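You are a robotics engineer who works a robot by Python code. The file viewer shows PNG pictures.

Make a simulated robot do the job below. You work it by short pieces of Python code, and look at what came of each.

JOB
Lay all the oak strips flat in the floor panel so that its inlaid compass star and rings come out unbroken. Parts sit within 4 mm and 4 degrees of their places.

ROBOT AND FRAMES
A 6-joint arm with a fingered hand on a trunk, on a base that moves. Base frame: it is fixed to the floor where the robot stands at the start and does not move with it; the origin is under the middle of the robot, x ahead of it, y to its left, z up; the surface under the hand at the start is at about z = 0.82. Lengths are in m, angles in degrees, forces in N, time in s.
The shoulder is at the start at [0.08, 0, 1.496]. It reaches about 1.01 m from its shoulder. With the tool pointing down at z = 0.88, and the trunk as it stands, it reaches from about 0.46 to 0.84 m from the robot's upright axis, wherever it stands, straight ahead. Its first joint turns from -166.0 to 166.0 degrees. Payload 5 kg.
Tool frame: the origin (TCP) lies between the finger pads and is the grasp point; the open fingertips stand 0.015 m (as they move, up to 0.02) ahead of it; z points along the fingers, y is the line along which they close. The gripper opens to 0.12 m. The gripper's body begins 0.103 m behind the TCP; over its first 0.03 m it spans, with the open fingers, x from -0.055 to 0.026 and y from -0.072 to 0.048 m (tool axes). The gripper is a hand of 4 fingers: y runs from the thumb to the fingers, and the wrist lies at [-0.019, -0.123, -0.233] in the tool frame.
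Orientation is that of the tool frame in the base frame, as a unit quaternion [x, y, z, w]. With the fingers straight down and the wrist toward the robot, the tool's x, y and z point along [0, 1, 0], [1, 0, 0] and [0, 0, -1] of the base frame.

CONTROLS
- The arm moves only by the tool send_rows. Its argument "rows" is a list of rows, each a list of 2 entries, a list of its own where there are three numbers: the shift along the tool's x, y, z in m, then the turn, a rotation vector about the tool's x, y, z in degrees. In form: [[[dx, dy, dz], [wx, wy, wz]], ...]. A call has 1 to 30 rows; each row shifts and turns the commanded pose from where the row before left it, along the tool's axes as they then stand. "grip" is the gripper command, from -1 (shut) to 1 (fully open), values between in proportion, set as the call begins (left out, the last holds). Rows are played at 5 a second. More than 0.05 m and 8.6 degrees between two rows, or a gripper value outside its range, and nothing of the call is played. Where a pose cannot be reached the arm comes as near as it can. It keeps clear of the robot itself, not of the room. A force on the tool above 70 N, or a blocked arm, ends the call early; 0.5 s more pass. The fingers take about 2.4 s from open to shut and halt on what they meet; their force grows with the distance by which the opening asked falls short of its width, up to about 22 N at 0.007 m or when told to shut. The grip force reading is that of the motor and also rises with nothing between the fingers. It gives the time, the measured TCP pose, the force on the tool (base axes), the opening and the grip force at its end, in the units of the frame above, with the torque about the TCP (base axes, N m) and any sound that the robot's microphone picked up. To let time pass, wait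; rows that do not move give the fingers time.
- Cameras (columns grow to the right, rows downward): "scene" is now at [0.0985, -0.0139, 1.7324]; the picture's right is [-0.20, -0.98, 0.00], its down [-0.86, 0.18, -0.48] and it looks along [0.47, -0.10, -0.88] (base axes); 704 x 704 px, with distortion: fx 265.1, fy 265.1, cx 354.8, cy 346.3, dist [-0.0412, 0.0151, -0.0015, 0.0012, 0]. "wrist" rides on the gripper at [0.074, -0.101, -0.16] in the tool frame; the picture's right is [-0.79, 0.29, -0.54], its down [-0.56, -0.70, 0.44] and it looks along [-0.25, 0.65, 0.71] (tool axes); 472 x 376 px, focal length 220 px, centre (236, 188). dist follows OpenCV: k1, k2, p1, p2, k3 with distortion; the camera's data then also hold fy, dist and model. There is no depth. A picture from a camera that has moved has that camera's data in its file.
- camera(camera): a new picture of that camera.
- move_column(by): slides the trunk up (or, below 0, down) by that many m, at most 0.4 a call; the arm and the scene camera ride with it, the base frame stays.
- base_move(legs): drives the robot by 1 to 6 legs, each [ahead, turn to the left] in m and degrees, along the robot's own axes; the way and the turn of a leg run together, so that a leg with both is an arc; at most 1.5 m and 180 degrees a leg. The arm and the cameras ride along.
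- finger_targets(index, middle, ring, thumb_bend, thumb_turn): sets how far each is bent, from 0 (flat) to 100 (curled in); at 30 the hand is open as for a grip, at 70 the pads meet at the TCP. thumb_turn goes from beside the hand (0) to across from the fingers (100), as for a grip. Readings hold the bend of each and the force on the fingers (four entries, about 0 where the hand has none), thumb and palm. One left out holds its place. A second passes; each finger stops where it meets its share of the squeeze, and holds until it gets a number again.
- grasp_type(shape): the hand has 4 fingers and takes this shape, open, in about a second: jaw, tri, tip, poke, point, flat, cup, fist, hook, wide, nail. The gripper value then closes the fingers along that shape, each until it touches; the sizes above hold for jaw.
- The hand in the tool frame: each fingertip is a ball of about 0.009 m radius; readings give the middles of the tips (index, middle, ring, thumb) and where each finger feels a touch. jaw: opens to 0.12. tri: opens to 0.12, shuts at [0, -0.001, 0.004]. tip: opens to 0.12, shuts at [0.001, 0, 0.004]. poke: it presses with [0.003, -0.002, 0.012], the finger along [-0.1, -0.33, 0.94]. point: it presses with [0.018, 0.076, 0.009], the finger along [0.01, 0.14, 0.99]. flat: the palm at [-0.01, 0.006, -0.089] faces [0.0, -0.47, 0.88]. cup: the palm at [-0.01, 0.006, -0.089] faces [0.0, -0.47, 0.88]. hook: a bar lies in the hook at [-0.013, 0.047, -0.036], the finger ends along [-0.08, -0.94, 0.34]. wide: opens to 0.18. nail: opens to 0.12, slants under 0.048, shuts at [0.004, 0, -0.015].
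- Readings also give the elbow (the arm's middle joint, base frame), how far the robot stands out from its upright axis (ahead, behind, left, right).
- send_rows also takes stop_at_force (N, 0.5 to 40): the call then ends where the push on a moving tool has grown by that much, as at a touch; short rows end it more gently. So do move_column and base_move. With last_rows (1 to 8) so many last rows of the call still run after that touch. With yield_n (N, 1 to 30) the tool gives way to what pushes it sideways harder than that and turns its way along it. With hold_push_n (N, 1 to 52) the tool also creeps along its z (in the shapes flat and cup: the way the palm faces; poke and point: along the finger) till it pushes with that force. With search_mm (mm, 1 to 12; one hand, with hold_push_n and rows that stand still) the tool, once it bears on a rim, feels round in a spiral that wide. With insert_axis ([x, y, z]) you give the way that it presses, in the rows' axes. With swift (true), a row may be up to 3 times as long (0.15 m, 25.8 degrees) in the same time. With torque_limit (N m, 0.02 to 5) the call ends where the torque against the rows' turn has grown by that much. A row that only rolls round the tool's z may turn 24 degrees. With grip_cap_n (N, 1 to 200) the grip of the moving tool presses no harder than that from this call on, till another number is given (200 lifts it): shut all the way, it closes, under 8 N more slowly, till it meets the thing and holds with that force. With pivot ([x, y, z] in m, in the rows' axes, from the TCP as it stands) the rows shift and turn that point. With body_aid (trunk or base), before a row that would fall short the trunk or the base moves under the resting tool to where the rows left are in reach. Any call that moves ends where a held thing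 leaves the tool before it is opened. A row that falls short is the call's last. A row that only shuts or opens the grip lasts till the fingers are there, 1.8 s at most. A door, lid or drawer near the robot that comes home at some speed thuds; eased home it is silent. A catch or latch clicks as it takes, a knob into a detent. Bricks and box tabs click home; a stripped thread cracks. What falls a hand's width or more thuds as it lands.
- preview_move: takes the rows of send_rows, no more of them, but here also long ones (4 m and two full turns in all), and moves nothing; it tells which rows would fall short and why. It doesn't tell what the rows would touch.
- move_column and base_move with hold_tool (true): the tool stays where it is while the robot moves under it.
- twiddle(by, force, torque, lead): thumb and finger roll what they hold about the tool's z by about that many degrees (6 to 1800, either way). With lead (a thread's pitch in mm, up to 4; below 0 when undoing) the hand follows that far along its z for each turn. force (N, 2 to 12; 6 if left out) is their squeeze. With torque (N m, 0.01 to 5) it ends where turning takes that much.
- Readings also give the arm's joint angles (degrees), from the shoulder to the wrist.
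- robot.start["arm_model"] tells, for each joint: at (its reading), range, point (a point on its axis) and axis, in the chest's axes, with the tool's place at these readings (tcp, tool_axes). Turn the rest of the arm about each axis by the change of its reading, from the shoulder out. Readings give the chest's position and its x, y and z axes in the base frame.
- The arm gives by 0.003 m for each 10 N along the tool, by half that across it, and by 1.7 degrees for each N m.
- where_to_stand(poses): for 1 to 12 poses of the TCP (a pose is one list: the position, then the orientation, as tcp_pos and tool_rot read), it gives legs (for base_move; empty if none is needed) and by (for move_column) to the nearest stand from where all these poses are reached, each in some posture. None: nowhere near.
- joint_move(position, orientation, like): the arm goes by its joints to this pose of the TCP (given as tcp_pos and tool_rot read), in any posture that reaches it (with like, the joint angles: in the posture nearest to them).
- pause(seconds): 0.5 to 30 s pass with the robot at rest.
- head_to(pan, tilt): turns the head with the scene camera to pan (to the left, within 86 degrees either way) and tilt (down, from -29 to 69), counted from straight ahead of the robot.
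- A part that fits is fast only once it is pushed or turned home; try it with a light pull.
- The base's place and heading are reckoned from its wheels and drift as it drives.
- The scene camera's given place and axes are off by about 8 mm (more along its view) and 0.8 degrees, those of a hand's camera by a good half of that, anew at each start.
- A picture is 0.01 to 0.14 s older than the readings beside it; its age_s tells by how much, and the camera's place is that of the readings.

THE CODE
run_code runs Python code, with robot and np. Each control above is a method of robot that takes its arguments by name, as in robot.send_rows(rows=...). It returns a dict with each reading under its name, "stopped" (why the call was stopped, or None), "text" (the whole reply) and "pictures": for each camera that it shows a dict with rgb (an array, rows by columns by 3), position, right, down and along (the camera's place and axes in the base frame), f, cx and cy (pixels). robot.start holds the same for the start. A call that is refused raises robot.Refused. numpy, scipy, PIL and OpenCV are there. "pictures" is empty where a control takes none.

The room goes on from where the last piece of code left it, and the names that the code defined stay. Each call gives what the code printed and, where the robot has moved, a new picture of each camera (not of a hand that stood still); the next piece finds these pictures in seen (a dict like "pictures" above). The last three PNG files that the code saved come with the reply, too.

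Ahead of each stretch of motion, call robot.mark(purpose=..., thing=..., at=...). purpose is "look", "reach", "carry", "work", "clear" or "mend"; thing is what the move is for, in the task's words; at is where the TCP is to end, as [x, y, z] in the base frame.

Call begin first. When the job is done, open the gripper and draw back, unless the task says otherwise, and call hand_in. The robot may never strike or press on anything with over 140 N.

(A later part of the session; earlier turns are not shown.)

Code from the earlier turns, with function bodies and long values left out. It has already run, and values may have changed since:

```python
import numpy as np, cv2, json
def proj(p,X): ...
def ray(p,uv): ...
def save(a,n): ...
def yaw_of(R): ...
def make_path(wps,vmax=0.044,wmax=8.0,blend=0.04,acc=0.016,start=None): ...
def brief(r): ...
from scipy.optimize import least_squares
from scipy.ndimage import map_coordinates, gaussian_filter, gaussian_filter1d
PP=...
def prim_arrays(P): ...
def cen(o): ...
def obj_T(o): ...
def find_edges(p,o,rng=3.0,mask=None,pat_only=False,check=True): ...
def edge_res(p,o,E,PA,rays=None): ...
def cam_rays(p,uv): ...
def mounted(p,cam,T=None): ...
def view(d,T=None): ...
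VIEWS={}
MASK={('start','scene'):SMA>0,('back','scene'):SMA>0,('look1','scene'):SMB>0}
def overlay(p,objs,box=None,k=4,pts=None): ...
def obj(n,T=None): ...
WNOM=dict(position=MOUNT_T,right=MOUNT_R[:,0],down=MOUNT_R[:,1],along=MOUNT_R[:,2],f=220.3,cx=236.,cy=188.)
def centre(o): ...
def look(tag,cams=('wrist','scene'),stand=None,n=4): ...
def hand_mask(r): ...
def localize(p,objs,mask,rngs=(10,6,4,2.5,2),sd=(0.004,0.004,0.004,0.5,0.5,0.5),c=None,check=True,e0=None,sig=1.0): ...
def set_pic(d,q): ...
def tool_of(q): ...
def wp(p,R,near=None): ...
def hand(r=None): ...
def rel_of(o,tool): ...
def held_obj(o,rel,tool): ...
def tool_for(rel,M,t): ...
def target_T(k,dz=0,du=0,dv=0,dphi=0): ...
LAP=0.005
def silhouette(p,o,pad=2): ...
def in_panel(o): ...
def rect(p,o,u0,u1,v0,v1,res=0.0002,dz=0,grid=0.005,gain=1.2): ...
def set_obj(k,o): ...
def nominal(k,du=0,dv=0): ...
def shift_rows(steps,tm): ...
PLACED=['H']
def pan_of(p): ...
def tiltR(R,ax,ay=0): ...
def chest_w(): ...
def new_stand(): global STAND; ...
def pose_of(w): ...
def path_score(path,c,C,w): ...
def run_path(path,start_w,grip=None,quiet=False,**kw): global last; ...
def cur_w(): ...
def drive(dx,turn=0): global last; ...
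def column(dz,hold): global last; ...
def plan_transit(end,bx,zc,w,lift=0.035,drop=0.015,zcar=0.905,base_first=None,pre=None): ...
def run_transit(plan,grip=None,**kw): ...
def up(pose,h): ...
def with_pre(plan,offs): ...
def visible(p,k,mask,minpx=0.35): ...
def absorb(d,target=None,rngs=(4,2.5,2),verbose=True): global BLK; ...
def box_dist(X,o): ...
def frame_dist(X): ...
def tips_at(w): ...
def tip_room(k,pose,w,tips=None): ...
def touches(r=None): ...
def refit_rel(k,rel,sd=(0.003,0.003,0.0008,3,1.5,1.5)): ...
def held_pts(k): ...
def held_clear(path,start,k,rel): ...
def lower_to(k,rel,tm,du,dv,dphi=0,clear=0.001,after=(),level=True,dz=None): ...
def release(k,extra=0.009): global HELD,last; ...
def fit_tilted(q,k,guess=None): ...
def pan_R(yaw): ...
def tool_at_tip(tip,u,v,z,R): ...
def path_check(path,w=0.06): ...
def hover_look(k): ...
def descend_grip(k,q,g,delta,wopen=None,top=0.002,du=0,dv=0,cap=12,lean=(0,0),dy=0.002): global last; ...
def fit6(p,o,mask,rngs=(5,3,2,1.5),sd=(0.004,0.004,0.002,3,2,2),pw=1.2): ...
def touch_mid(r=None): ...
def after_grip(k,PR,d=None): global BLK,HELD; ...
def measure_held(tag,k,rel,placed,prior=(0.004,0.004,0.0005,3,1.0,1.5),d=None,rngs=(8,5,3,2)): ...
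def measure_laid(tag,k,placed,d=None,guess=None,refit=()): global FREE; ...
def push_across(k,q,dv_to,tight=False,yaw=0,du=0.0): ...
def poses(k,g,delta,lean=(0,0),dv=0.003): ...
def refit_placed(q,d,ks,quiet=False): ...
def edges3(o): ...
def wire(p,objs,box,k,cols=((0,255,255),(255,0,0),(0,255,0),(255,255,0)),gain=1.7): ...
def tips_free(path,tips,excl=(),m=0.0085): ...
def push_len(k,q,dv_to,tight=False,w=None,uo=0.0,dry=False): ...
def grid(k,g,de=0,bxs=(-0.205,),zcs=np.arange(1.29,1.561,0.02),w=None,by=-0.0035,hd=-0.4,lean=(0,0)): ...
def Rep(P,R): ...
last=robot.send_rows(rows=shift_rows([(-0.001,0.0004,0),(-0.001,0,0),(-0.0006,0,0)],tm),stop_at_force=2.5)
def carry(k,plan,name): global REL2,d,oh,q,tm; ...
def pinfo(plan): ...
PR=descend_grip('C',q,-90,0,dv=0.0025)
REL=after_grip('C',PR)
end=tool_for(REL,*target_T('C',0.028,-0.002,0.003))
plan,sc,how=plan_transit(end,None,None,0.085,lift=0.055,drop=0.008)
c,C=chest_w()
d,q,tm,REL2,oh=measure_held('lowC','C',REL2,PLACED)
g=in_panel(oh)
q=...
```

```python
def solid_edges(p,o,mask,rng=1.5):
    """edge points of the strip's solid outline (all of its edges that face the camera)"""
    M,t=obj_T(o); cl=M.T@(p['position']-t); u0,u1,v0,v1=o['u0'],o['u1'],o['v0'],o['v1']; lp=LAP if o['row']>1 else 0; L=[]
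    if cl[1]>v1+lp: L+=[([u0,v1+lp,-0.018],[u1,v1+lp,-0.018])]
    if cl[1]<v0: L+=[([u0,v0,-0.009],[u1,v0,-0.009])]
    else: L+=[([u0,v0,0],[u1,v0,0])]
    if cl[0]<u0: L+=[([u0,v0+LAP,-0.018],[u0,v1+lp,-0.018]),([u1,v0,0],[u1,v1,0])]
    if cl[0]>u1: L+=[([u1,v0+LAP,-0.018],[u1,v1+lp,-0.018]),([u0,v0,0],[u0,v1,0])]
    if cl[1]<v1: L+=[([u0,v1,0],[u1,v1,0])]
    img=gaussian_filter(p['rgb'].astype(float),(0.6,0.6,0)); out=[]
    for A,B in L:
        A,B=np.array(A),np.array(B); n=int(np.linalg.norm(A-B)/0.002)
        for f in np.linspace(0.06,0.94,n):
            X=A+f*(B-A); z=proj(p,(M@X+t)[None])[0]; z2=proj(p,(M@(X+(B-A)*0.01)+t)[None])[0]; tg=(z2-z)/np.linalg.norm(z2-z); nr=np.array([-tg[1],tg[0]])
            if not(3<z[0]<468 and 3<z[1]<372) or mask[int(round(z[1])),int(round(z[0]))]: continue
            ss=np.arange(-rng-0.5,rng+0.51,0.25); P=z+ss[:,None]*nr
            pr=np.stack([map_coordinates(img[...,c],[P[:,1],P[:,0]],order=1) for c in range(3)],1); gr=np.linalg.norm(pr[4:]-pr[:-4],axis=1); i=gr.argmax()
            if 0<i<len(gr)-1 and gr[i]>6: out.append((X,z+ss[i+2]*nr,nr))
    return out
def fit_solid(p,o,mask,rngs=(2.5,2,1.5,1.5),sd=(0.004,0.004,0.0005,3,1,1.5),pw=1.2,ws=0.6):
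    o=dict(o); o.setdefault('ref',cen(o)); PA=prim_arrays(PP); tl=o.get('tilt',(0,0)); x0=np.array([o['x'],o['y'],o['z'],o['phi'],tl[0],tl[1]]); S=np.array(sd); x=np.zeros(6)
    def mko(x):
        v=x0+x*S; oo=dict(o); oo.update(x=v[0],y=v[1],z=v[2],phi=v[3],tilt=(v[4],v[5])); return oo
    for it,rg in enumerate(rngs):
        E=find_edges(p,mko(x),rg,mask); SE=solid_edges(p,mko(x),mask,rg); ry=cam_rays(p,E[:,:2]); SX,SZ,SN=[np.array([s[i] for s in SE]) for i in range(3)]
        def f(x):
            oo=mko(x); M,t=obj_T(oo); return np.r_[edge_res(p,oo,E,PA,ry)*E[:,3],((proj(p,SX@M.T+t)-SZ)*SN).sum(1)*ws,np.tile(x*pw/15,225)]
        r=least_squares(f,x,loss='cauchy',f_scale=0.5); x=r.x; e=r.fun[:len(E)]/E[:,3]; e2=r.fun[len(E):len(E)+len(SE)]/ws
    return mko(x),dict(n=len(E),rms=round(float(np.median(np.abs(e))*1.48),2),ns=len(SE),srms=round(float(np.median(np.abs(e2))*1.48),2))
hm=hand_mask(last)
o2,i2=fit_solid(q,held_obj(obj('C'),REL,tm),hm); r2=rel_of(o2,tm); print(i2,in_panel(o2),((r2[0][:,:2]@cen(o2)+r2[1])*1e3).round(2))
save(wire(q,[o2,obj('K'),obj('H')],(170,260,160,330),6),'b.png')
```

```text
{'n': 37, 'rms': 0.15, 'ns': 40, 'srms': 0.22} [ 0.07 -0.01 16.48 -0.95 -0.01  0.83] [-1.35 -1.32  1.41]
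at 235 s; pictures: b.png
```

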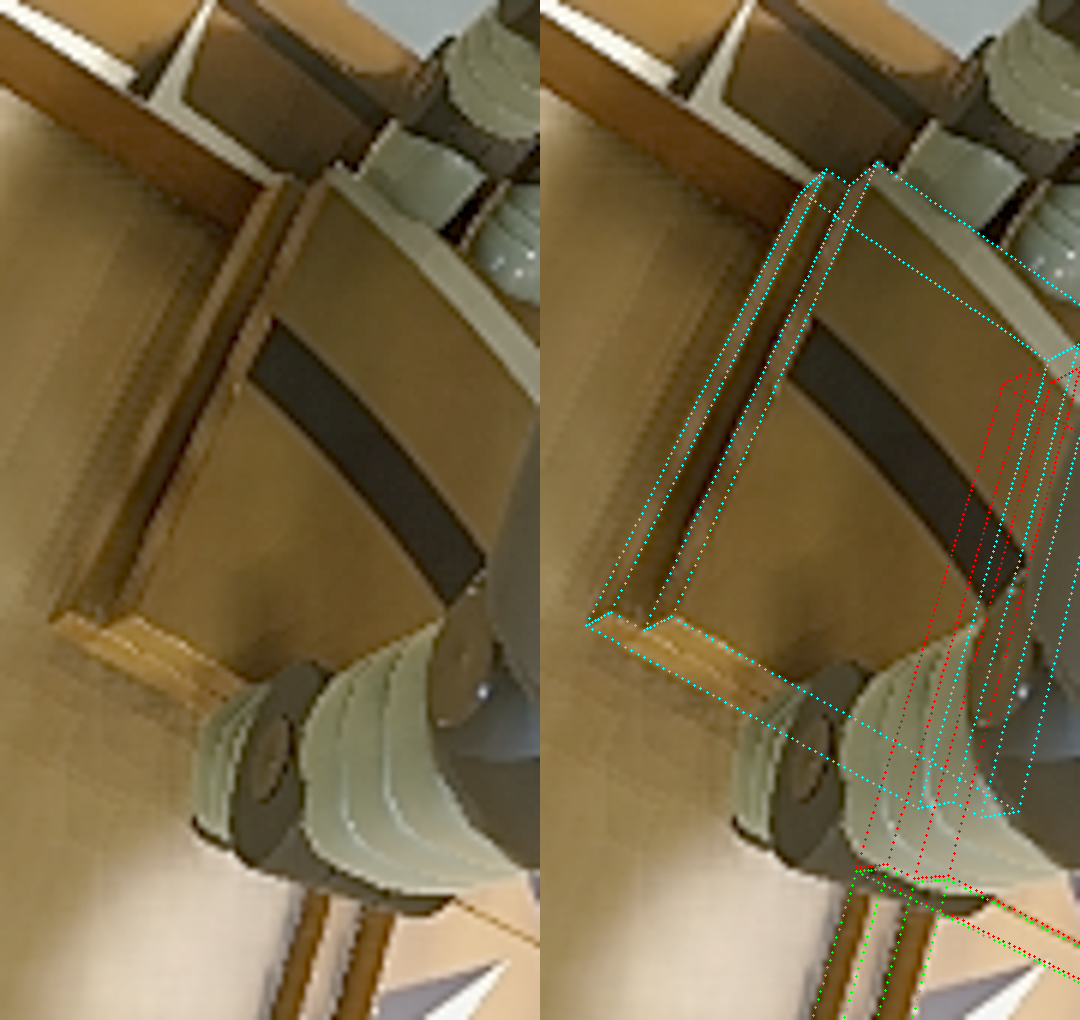

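```python
def measure_held(tag,k,rel,placed,d=None,rngs=(8,5,3,2)):
    d=d or look(tag+str(len(VIEWS)),('wrist',))[0]; vk=(d['tag'],'wrist'); p=view(d); hm=hand_mask(d['r'])
    o0=held_obj(obj(k),rel,tool_of(p)); o1,i0=fit6(p,o0,hm,sd=(0.004,0.004,0.0005,3,1.0,1.5)); cands=[]
    for g in(o0,o1):
        oo,i2=fit_solid(p,g,hm); cands.append((i2['ns']/(0.3+i2['srms'])+i2['n']*0.3/(0.3+i2['rms']),oo,i2))
    sep=np.linalg.norm(centre(cands[0][1])-centre(cands[1][1]))*1e3
    _,oh,i2=max(cands,key=lambda t:t[0]); rel2=rel_of(oh,tool_of(p))
    mk_=hm|silhouette(p,oh,3); MASK[vk]=mk_
    q,e,i1=localize(p,[obj('PAN')]+[obj(n) for n in placed],mk_,rngs=rngs,sd=(0.003,0.003,0.001,0.12,0.12,0.3)); set_pic(d,q)
    tm=tool_of(q); oh=held_obj(obj(k),rel2,tm)
    print(tag,'cam',(e*[1e3,1e3,1e3,1,1,1]).round(2),i1,'| held',i2,'sep %.1f'%sep,'\n   in tool',((rel2[0][:,:2]@cen(oh)+rel2[1])*1e3).round(2),'off place (du dv dz dphi tu tv)',in_panel(oh))
    return d,q,tm,rel2,oh
last=robot.send_rows(rows=shift_rows([(0,0.0014,-0.0008),(0,0.001,-0.0008),(0.0006,0,0),(0.0005,0,0)],tm),stop_at_force=2.5); brief(last)
d,q,tm,REL2,oh=measure_held('lowC','C',r2,PLACED)
save(wire(q,[oh,obj('K'),obj('H')],(170,260,160,330),5),'b.png')
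g=in_panel(oh)
if g[0]>-0.2 and g[1]>1.6 and g[2]<15.8: q=release('C')
```

```text
{'t': 236.2, 'stopped': None, 'tcp_pos': [0.2655, -0.1928, 0.8774], 'wrist_force': [-0.9, 1.6, -0.9], 'gripper_width': 0.076, 'grasp_force': 12.2, 'joint angles': [13.0, -10.6, 0.0, 125.6, -37.1, -104.0, 65.9], 'robot x, y, heading': [-0.1059, -0.004, -0.5], 'chest position': [-0.1048, -0.0043, 1.4105]} yaw -92.41
    ['touch: [[0.0111, 0.039, 0.0051], [-0.0123, 0.0386, 0.0044], -, [-0.0007, -0.0428, 0.004]]', "joints allow a turn about the tool's z of: [10.0, -20.0]"]
lowC cam [-6.48 -1.11 -0.17  0.36 -0.16  0.11] {'n': 354, 'inl': 335, 'rms': 0.18} | held {'n': 44, 'rms': 0.15, 'ns': 32, 'srms': 0.34} sep 2.7 
   in tool [-1.75 -1.96  1.38] off place (du dv dz dphi tu tv) [ 0.71  2.31 14.65 -0.49  0.32  1.06]
w 0.0881 F 0.2 [0.0, 0.0, 0.1, 0.1, 0.0, 0.0] tips [[0.012, 0.0525, 0.0058], [-0.0115, 0.0532, 0.0045], [-0.0324, -0.0076, -0.0669], [0.0, -0.0547, 0.0044]] force [-0.3, 0.2, -0.1]
no touch
laidC74 C flat [-1.35  2.89 -0.85] {'n': 79, 'inl': 72, 'rms': 0.12} | free [ 0.05  2.05 -2.53 -1.   -0.79 -0.18] {'n': 80, 'inl': 80, 'rms': 0.15}
   cam [-4.31 -0.27  0.64  0.29 -0.09  0.03] {'n': 348, 'inl': 330, 'rms': 0.2}
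at 238 s; pictures: scene, wrist, b.png, a.png
```

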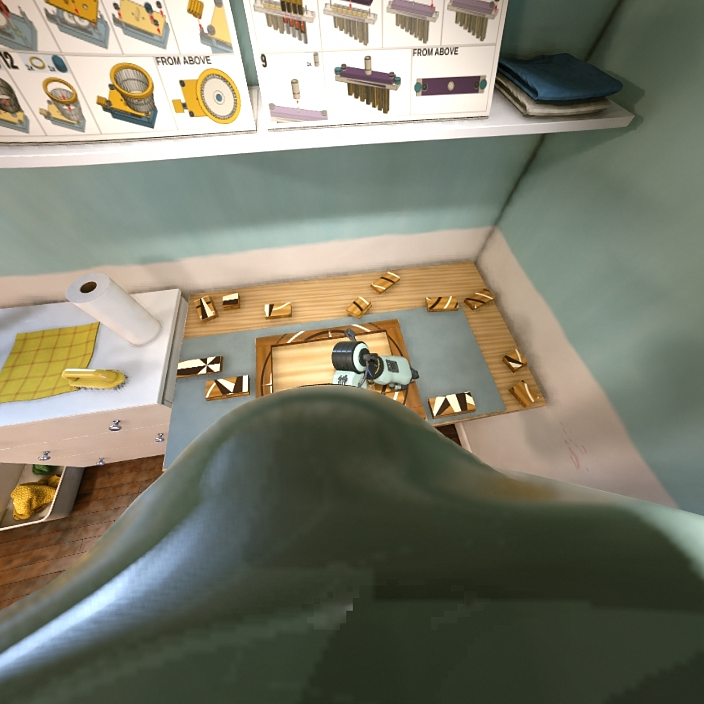

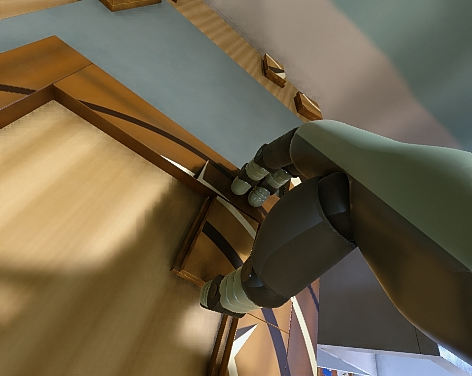

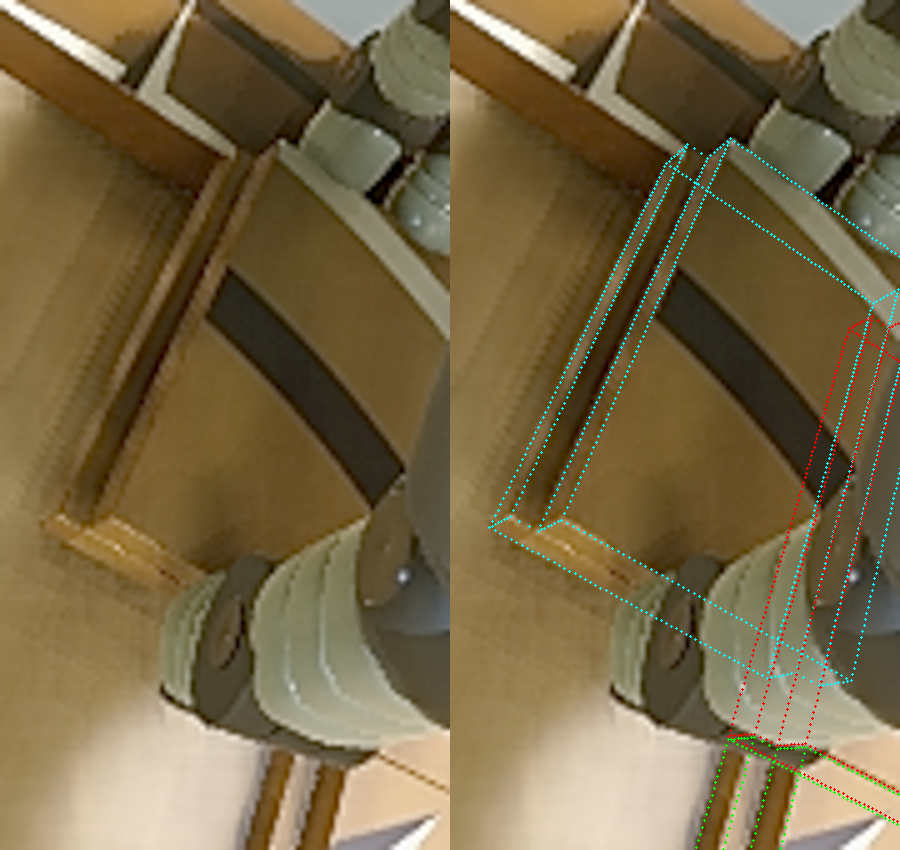

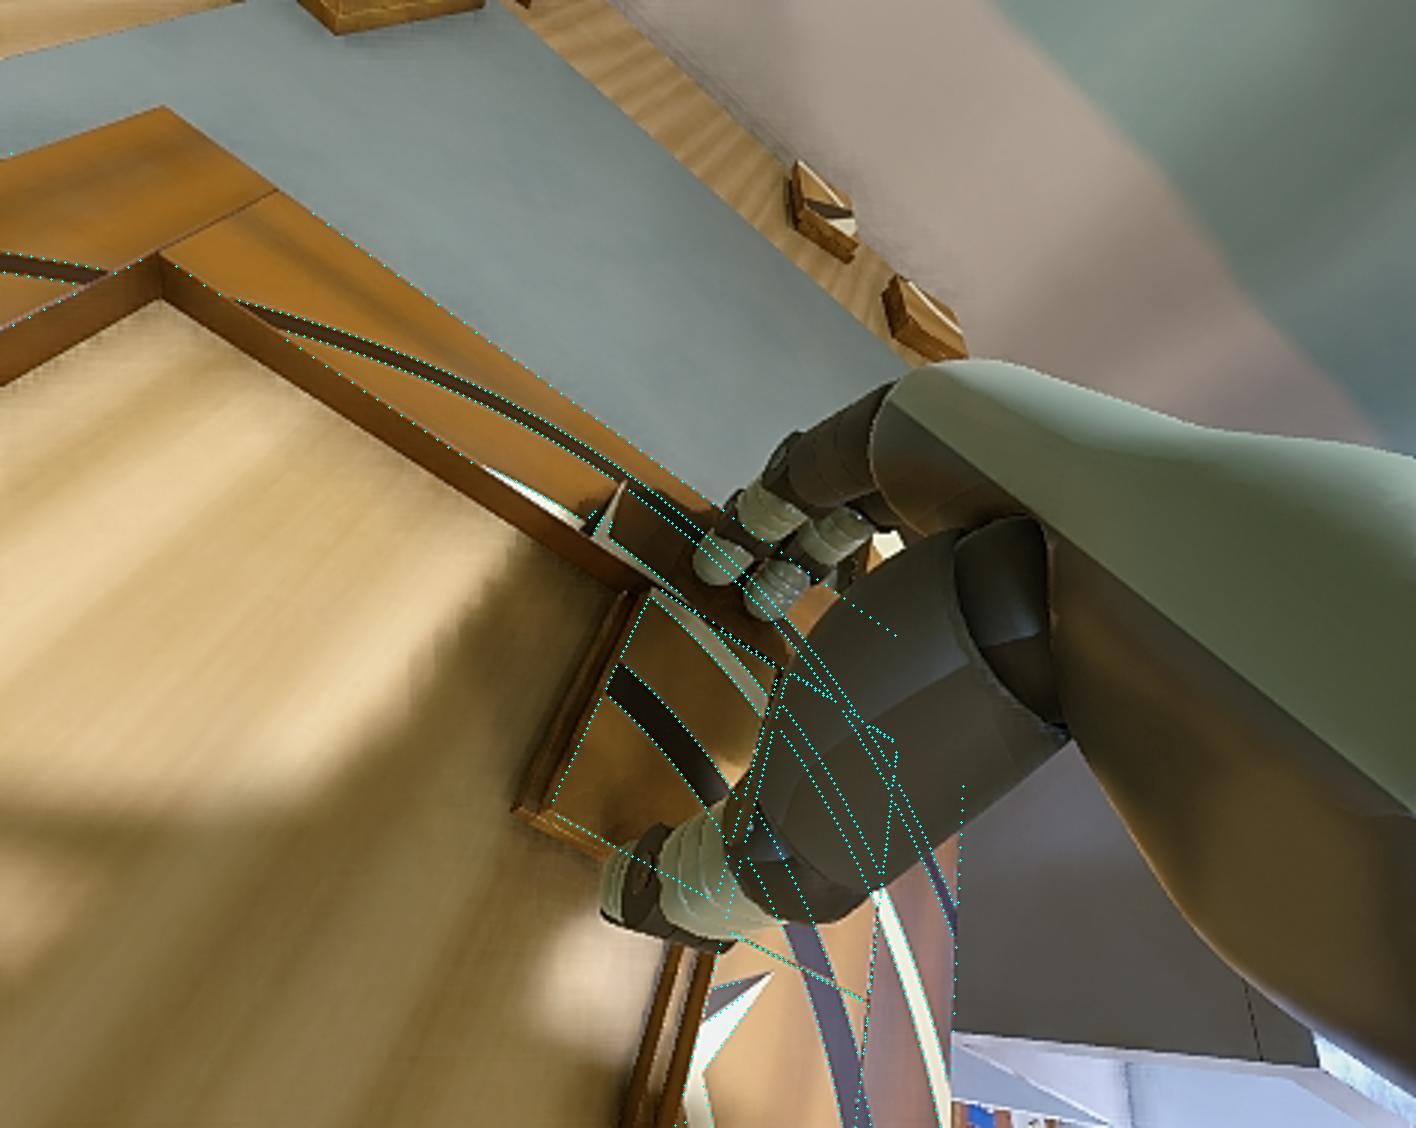

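```python
save(rect(q,obj('PAN'),0.10,0.225,-0.10,0.01,res=0.00013,grid=0.005,gain=2.0),'a.png')
o2,i2=fit_solid(q,obj('C'),hand_mask(last),sd=(0.004,0.004,0.0002,3,0.2,0.2)); print(in_panel(o2),i2)
save(wire(q,[o2,obj('K'),obj('H')],(160,270,170,330),5,gain=2),'b.png')
print(pan_of(q['position']))
```

```text
[-1.29  3.13 -0.02 -0.58  0.02  0.05] {'n': 81, 'rms': 0.11, 'ns': 63, 'srms': 0.37}
[0.06453541 0.02282995 0.17645866]
at 238 s; pictures: a.png, b.png
```

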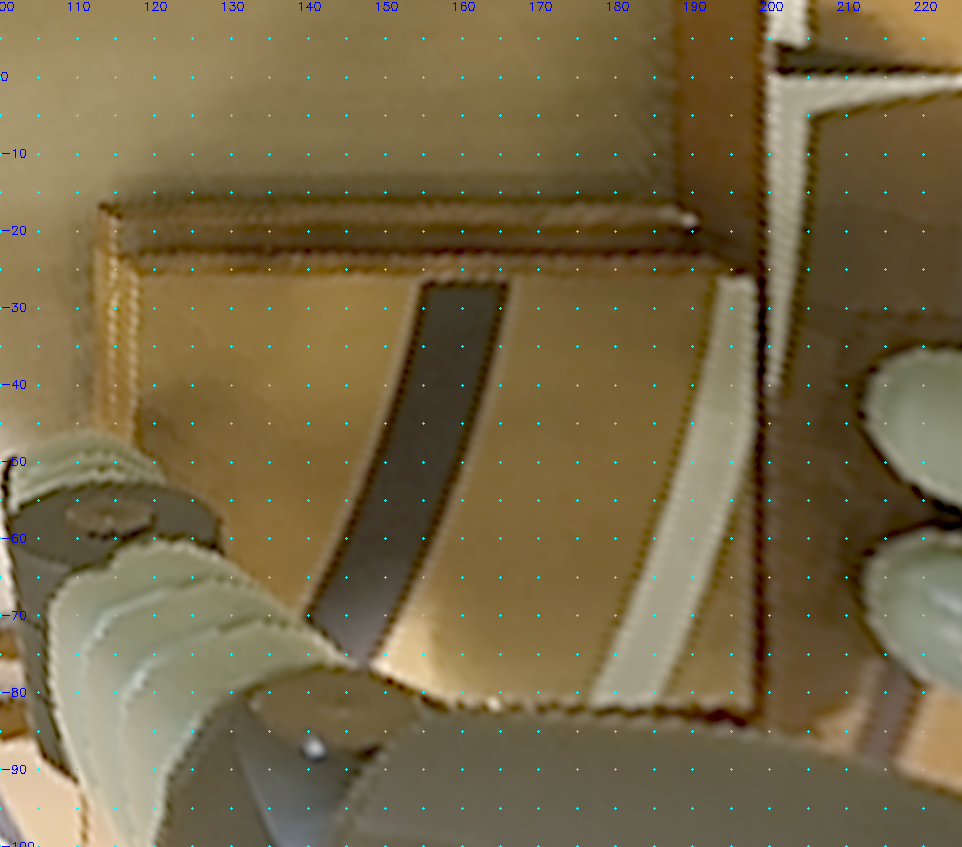

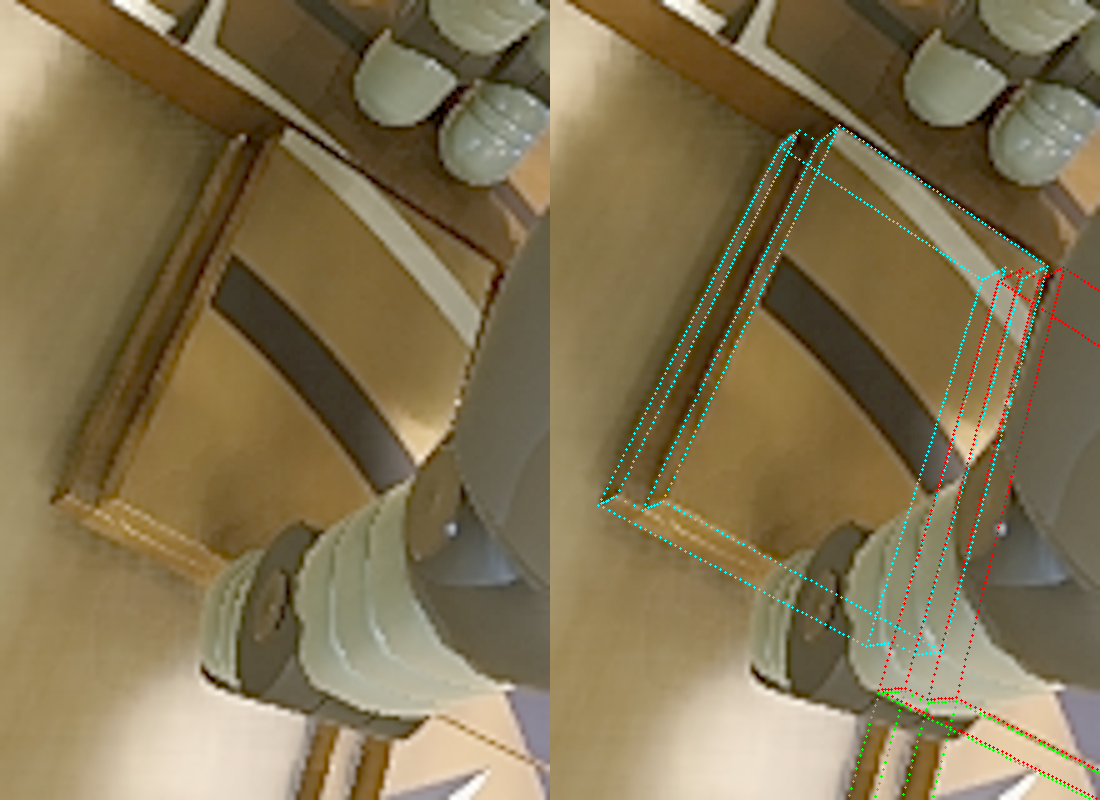

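```python
set_obj('C',nominal('C',-0.0012,0.003))
tm=tool_of(q); c,C=chest_w(); tips=np.array(last['fingertips'])[[0,1,3]]
for yaw in(-100,-90,-80,-70,-60,-50):
    out=[]
    for ax in(0,-9):
        R=tiltR(pan_R(yaw),ax)
        out.append([round(float(path_score([tool_at_tip(tips[2],u,v,0.002,R)],c,C,0.085)[0]),1) for u,v in((0.108,-0.054),(0.108,-0.012),(0.159,-0.015))])
    print(yaw,out)
R=tiltR(pan_R(-90),-9); P,_=tool_at_tip(tips[2],0.108,-0.054,0.002,R); print([pan_of(P+R@t).round(4) for t in tips])
```

```text
-100 [[7.7, 6.6, 11.6], [6.9, 6.3, 12.4]]
-90 [[8.2, 12.8, 17.6], [5.5, 13.7, 19.0]]
-80 [[5.2, 17.0, 20.3], [0.4, 12.6, 14.4]]
-70 [[2.6, 14.5, 18.2], [-4.3, 8.1, 10.4]]
-60 [[0.6, 12.5, 16.7], [-8.2, 4.2, 7.3]]
-50 [[-0.6, 11.1, 15.9], [-11.1, 1.2, 5.3]]
[array([ 0.2141, -0.042 ,  0.0174]), array([ 0.2146, -0.0655,  0.0188]), array([ 0.108, -0.054,  0.002])]
at 238 s; pictures: none, as the robot has not moved
```

```python
o=obj('C'); R=tiltR(pan_R(-90),-9); th=tips[2]; y=yaw_of(tm[1]); ue=o['u0']-0.0012; vm=cen(o)[1]+0.003+0.002
B_=tool_at_tip(th,ue-0.0085-0.003,vm,0.0015,R); C_=tool_at_tip(th,o['u0']+0.0007-0.0085+0.003,vm,0.0015,R)
path=make_path([wp(*B_,y)],start=tm,vmax=0.004,acc=0.004,wmax=2.7); path+=make_path([wp(*C_,y)],start=B_,vmax=0.002,acc=0.002)
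print(path_check(path,0.085),tips_free(path,tips))
robot.mark(purpose='work',thing='oak strip: push it to the frame',at=Rep(*C_))
run_path(path,tm,stop_at_force=3); print(touches(),last['finger forces'])
d,q,out=measure_laid('pushC','C',PLACED,guess=nominal('C',0.0005,0.003))
save(rect(q,obj('PAN'),0.10,0.225,-0.10,0.01,res=0.00015,grid=0.005,gain=2.0),'a.png')
print('thumb',(pan_of(tool_of(q)[0]+tool_of(q)[1]@np.array(last['fingertips'])[3])*1e3).round(1))
```

```text
6.0 [ 1.6  3.4  3.3  2.7  2.6  1.5 -0.5 -2.3 -4.2 -5.1]
{'t': 240.2, 'stopped': None, 'tcp_pos': [0.2674, -0.1983, 0.8769], 'wrist_force': [0.3, 1.6, 0.4], 'gripper_width': 0.0891, 'grasp_force': 0.0, 'joint angles': [6.6, -13.0, 0.0, 123.3, -46.8, -99.7, 71.4], 'robot x, y, heading': [-0.1059, -0.004, -0.5], 'chest position': [-0.1048, -0.0044, 1.4105]} yaw -91.16
    ['touch: [-, -, -, [0.0, -0.0496, 0.0075]]', "joints allow a turn about the tool's z of: [20.0, -10.0]"]
touch: [-, -, -, [0.0, -0.0496, 0.0075]] [0.0, 0.0, 0.0, 0.0, 1.9, 0.1]
pushC C flat [ 0.63  2.6  -0.24] {'n': 74, 'inl': 72, 'rms': 0.1} | free [ 1.52  2.36 -1.15 -0.1   0.16  0.55] {'n': 76, 'inl': 74, 'rms': 0.16}
   cam [-5.   -0.95  1.25  0.36 -0.23  0.17] {'n': 387, 'inl': 356, 'rms': 0.14}
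thumb [111.5 -52.7   3.2]
at 240 s; pictures: scene, wrist, a.png
```

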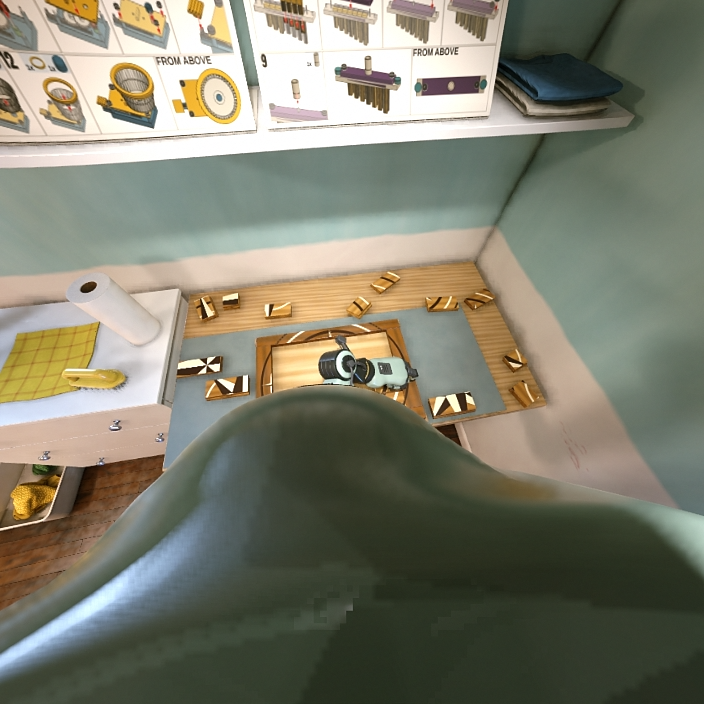

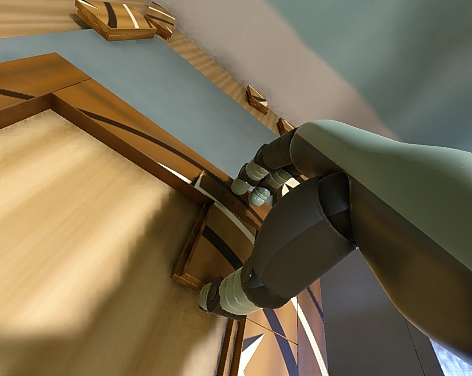

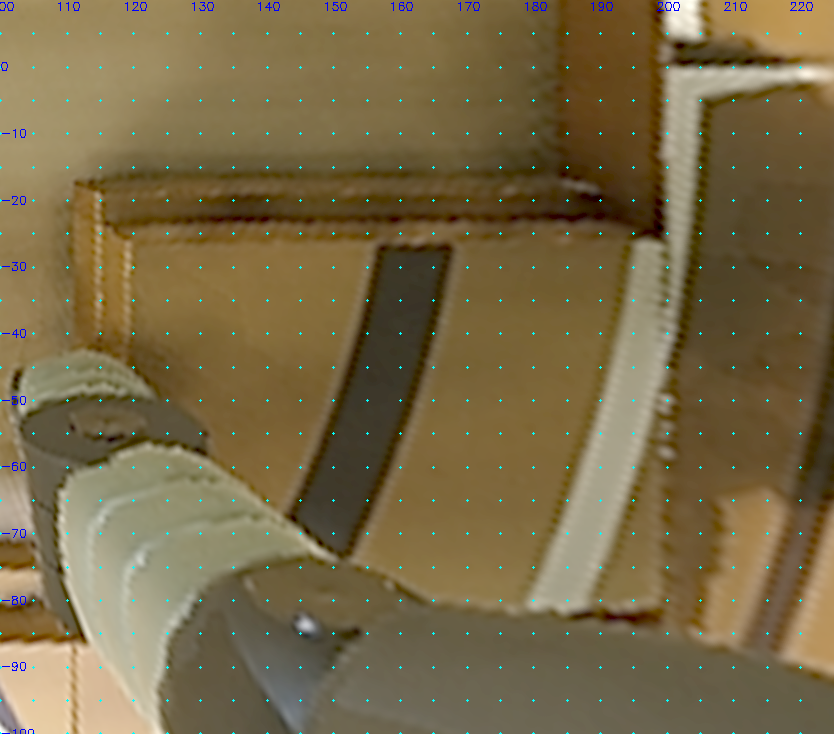

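```python
set_obj('C',out['C']); tm=tool_of(q); y=yaw_of(tm[1]); zb=0.0018
W=[tool_at_tip(th,u,v,z,R) for u,v,z in((0.106,-0.05,0.004),(0.106,-0.011,0.005),(0.158,-0.011,0.003),(0.158,-0.0135,zb))]
C_=tool_at_tip(th,0.159,o['v1']-0.0014+0.0085-0.0025,zb,R)
p1=make_path([wp(*x,y) for x in W],start=tm,vmax=0.02,acc=0.008,blend=0.006); p2=make_path([wp(*C_,y)],start=p1[-1],vmax=0.003,acc=0.003)
print(path_check(p1+p2,0.085),tips_free(p1,tips))
robot.mark(purpose='work',thing='oak strip: push it home',at=Rep(*C_))
run_path(p1,tm,quiet=True); run_path(p2,p1[-1],stop_at_force=3); print(touches(),last['finger forces'])
d,q,out=measure_laid('pushC','C',PLACED,guess=nominal('C',0.0005,-0.001))
save(rect(q,obj('PAN'),0.10,0.225,-0.10,0.01,res=0.00015,grid=0.005,gain=2.0),'a.png')
print('thumb',(pan_of(tool_of(q)[0]+tool_of(q)[1]@np.array(last['fingertips'])[3])*1e3).round(1))
```

```text
6.2 [0.8 4.6 4.9 8.5 6.8 6.7 6.4 4. ]
{'t': 243.8, 'stopped': None, 'tcp_pos': [0.2947, -0.2457, 0.8769], 'wrist_force': [1.7, 0.0, 0.3], 'gripper_width': 0.0885, 'grasp_force': 0.1, 'joint angles': [14.5, -7.5, 0.0, 118.4, -44.9, -95.7, 65.8], 'robot x, y, heading': [-0.1059, -0.004, -0.5], 'chest position': [-0.1046, -0.0046, 1.4105]} yaw -91.82
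    ['touch: [-, -, -, [-0.007, -0.0553, 0.0086]]', "joints allow a turn about the tool's z of: [30.0, -140.0]"]
touch: [-, -, -, [-0.007, -0.0553, 0.0086]] [0.0, 0.0, 0.0, 0.1, 1.2, 0.0]
pushC C flat [ 0.03 -1.16  0.23] {'n': 49, 'inl': 49, 'rms': 0.18} | free [ 0.28 -1.49 -0.56  0.35  0.08 -0.29] {'n': 51, 'inl': 51, 'rms': 0.11}
   cam [-5.54  0.81 -0.46  0.09 -0.02 -0.13] {'n': 250, 'inl': 240, 'rms': 0.3}
thumb [158.  -23.4   3.1]
at 244 s; pictures: scene, wrist, a.png
```

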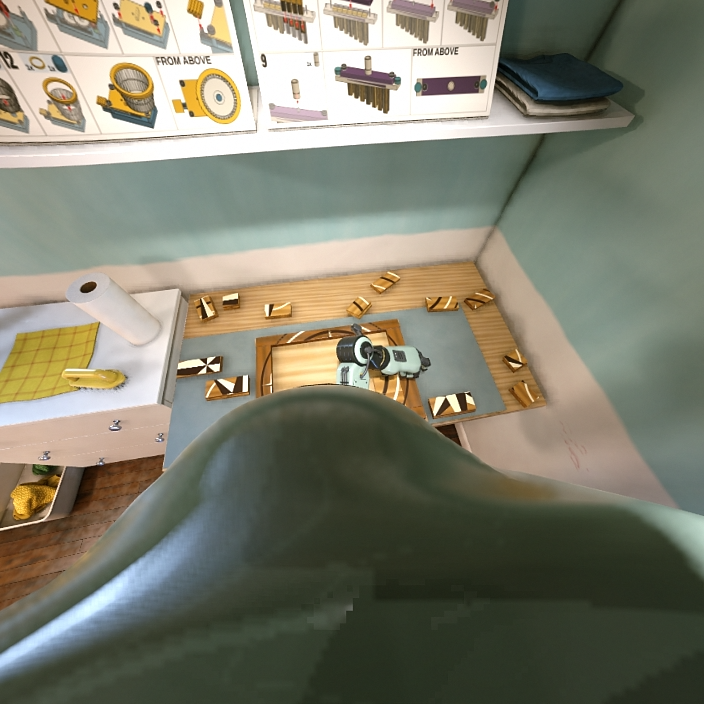

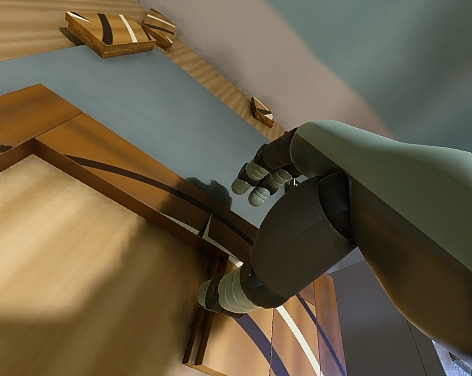

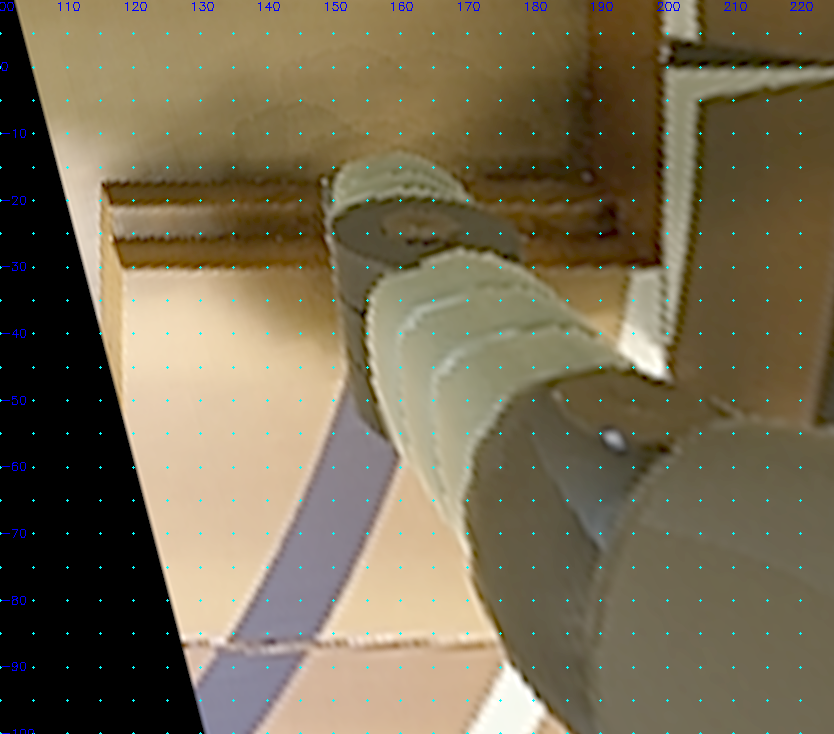

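```python
set_obj('C',nominal('C',0.0003,-0.0012))
pk,pl_=poses('E',-90,0)
plan,sc,how=plan_transit(up(pk,0.04),None,1.51,0.14,lift=0.035,drop=0.0); print(sc,how,pinfo(plan))
robot.mark(purpose='reach',thing='oak strip (second row, third from left)',at=Rep(*pk))
run_transit(with_pre(plan,[(0.003,0,0.001)]),grip=1)
hand(); print(last['bend'])
last=robot.finger_targets(index=22,middle=22,thumb_bend=22); hand(); print(last['bend'],last['shape'])
q=hover_look('E'); pk,pl_=poses('E',-90,0); print(tip_room('E',pk,0,np.array(last['fingertips'])[[0,1,3]]))
```

```text
7.054739017682884 (1, 0, ('col', 'base'), (0, 0, 0.25), (0, 0, 0.5), array([0.351, 0.312, 0.894]), 89) [('arm', 28), ('col', 0.1), ('arm2', '')]
{'t': 252.1, 'stopped': None, 'tcp_pos': [0.3468, 0.3108, 0.8901], 'wrist_force': [0.5, -0.2, -0.1], 'gripper_width': 0.1154, 'grasp_force': 0.0, 'joint angles': [-26.9, 7.7, 0.0, 91.0, 32.6, -81.2, -62.5], 'robot x, y, heading': [-0.1059, -0.004, -0.5], 'chest position': [-0.105, -0.0043, 1.5093]} yaw 88.85
{'t': 252.8, 'stopped': None, 'tcp_pos': [0.3485, 0.3101, 0.895], 'wrist_force': [-0.3, -0.2, -0.8], 'gripper_width': 0.1154, 'grasp_force': 0.1, 'joint angles': [-26.6, 7.8, 0.0, 91.6, 32.6, -81.9, -62.4], 'robot x, y, heading': [-0.1059, -0.004, -0.5], 'chest position': [-0.105, -0.0043, 1.5093]} yaw 88.85
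    ["joints allow a turn about the tool's z of: [160.0, -90.0]"]
w 0.1154 F 0.1 [0.0, 0.1, 0.0, 0.1, 0.0, 0.1] tips [[0.0124, 0.0681, 0.0042], [-0.0114, 0.0688, 0.0051], [-0.0337, -0.009, -0.0664], [-0.0007, -0.0698, 0.0016]] force [-0.3, -0.2, -0.8]
[30.0, 30.0, 95.0, 33.0, 97.0]
w 0.1405 F 0.0 [0.0, 0.0, 0.0, 0.1, 0.0, 0.0] tips [[0.0089, 0.0774, -0.0005], [-0.0136, 0.0846, 0.0027], [-0.0337, -0.009, -0.0664], [-0.0006, -0.0763, -0.0002]] force [-0.9, 0.0, -0.3]
[24.0, 22.0, 95.0, 22.0, 97.0] fingers
cam [-0.8 -0.6  0.7] {'E': (296, 0.17, [0.0, -0.0, 0.0]), 'A': (27, 0.16, [-0.0, -0.0, 0.0]), 'B': (89, 0.24, [0.0, -0.1, -0.0]), 'I': (193, 0.23, [0.0, 0.0, -0.0]), 'PAN': (71, 0.57, '')}
('E',) x=0.3525 y=0.3131 phi=178.8988 u0=-0.0155 u1=0.1173 v0=-0.0849 v1=-0.0289 dz=-0.0000 tu=0.0020 tv=0.0034
{'E': [1.3, 8.2, 0.2], 'frame': [161.3, 168.6, 7.6]}
at 254 s; pictures: scene, wrist, a.png
```

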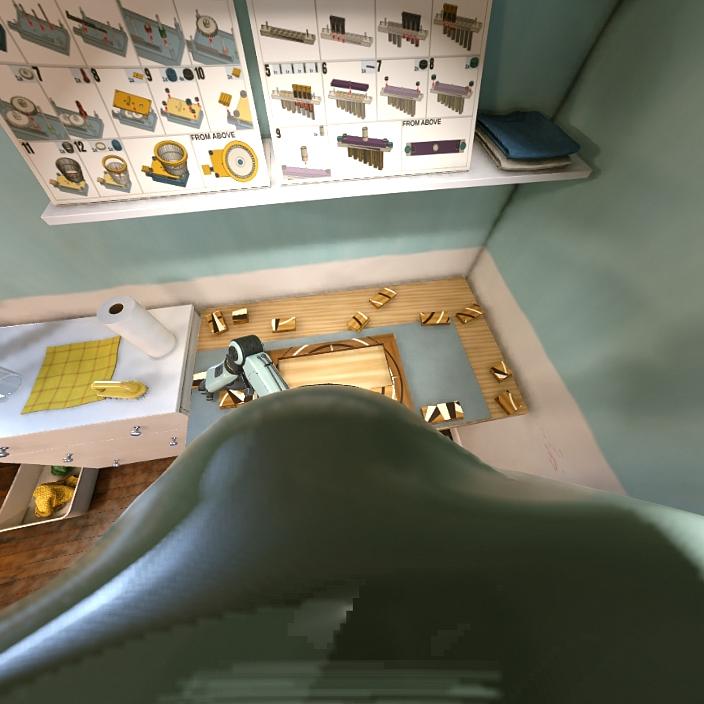

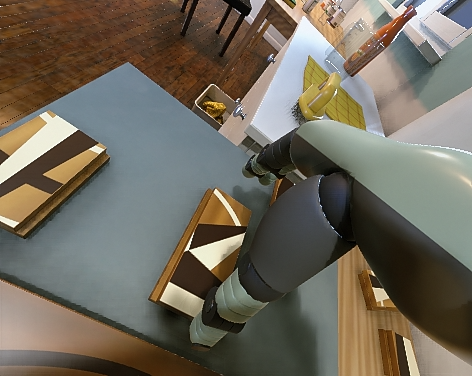

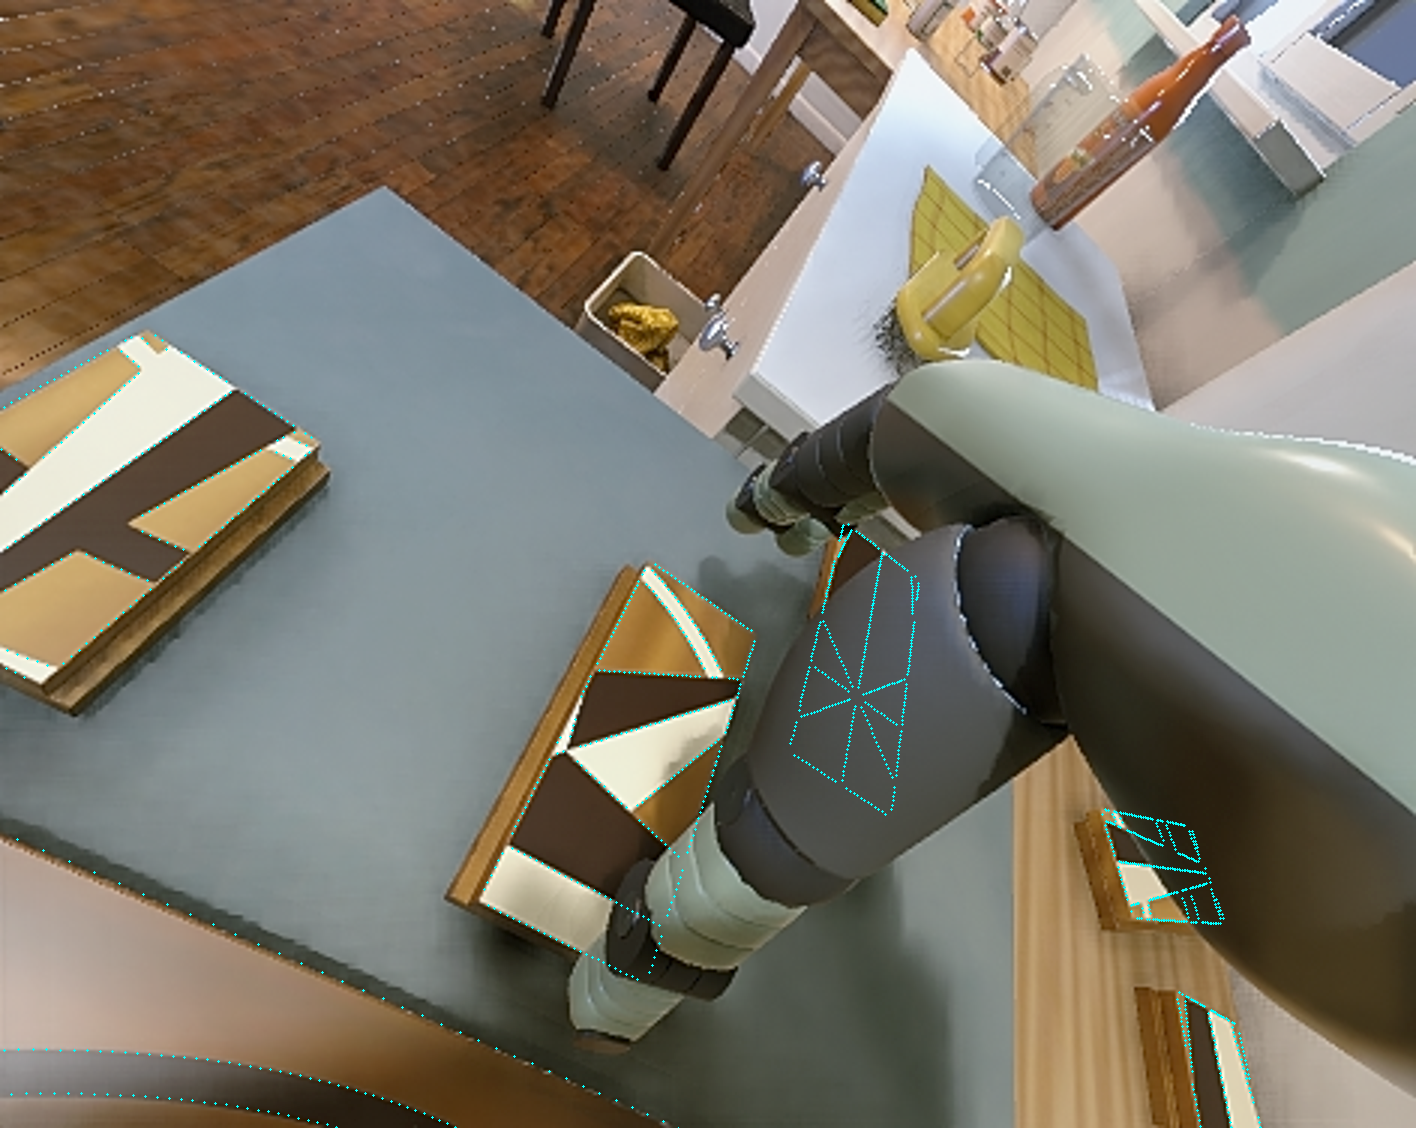

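```python
last=robot.finger_targets(index=18,thumb_bend=16); hand(); print(last['bend'],last['shape'])
print(tip_room('E',pk,0,np.array(last['fingertips'])[[0,1,3]]))
```

```text
w 0.1569 F 0.1 [0.0, 0.0, 0.0, 0.0, 0.1, 0.0] tips [[0.0096, 0.0888, -0.0054], [-0.0136, 0.0846, 0.0027], [-0.0337, -0.009, -0.0664], [-0.0011, -0.0819, -0.0034]] force [-0.6, 0.7, -1.0]
[19.0, 22.0, 95.0, 10.0, 97.0] fingers
{'E': [13.6, 8.2, 6.5], 'frame': [172.7, 168.6, 2.0]}
at 255 s; pictures: scene, wrist
```

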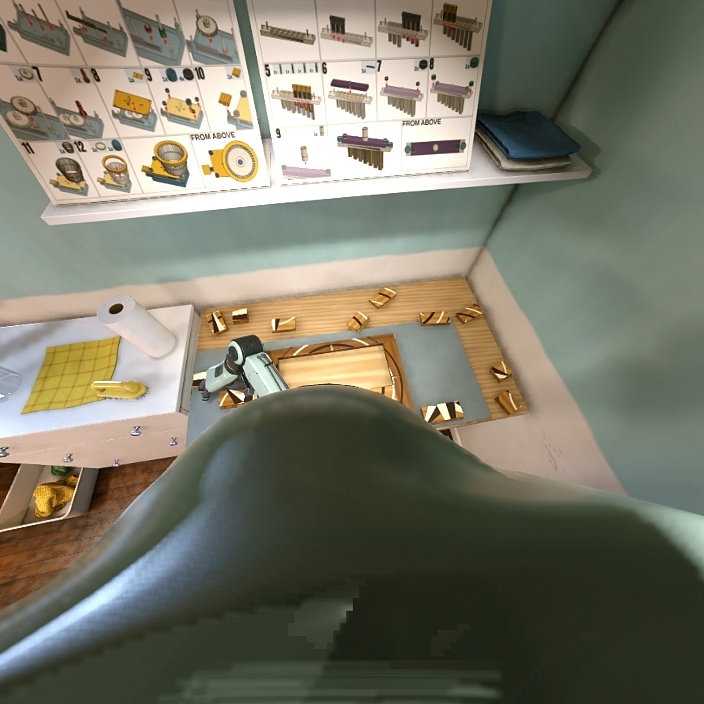

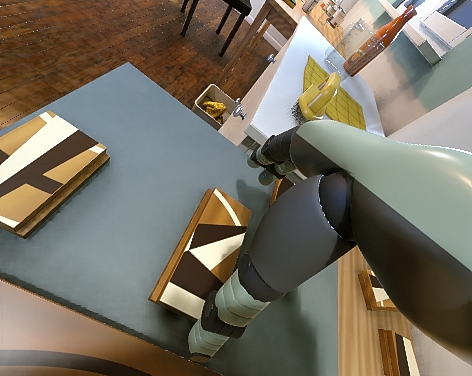

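```python
wn=mounted(WNOM,'wrist')
def onx(uv,x):
    r=ray(wn,np.array(uv,float)); r=np.array(r).reshape(-1); return (wn['position']+r*(x-wn['position'][0])/r[0]).round(4)
print('bend22 cap',onx((630/3,918/3),0.012),'tip',proj(wn,np.array([[-0.0006,-0.0763,-0.0002]]))*3)
print('w.104 cap',onx((632/3,900/3),0.012),' w.08 cap',onx((648/3,868/3),0.012),' w.05 cap',onx((110+437/4,110+660/4),0.012))
d,=look('wideE',('wrist',)); p=view(d)
save(overlay(p,[],box=(160,330,140,376),k=5,pts=proj(wn,np.array(last['fingertips']))),'a.png')
```

```text
bend22 cap [ 0.012  -0.0687 -0.0242] tip [[614.85624852 983.44278309]]
w.104 cap [ 0.012  -0.065  -0.0222]  w.08 cap [ 0.012  -0.0586 -0.0246]  w.05 cap [ 0.012  -0.0487 -0.0219]
at 255 s; pictures: a.png
```

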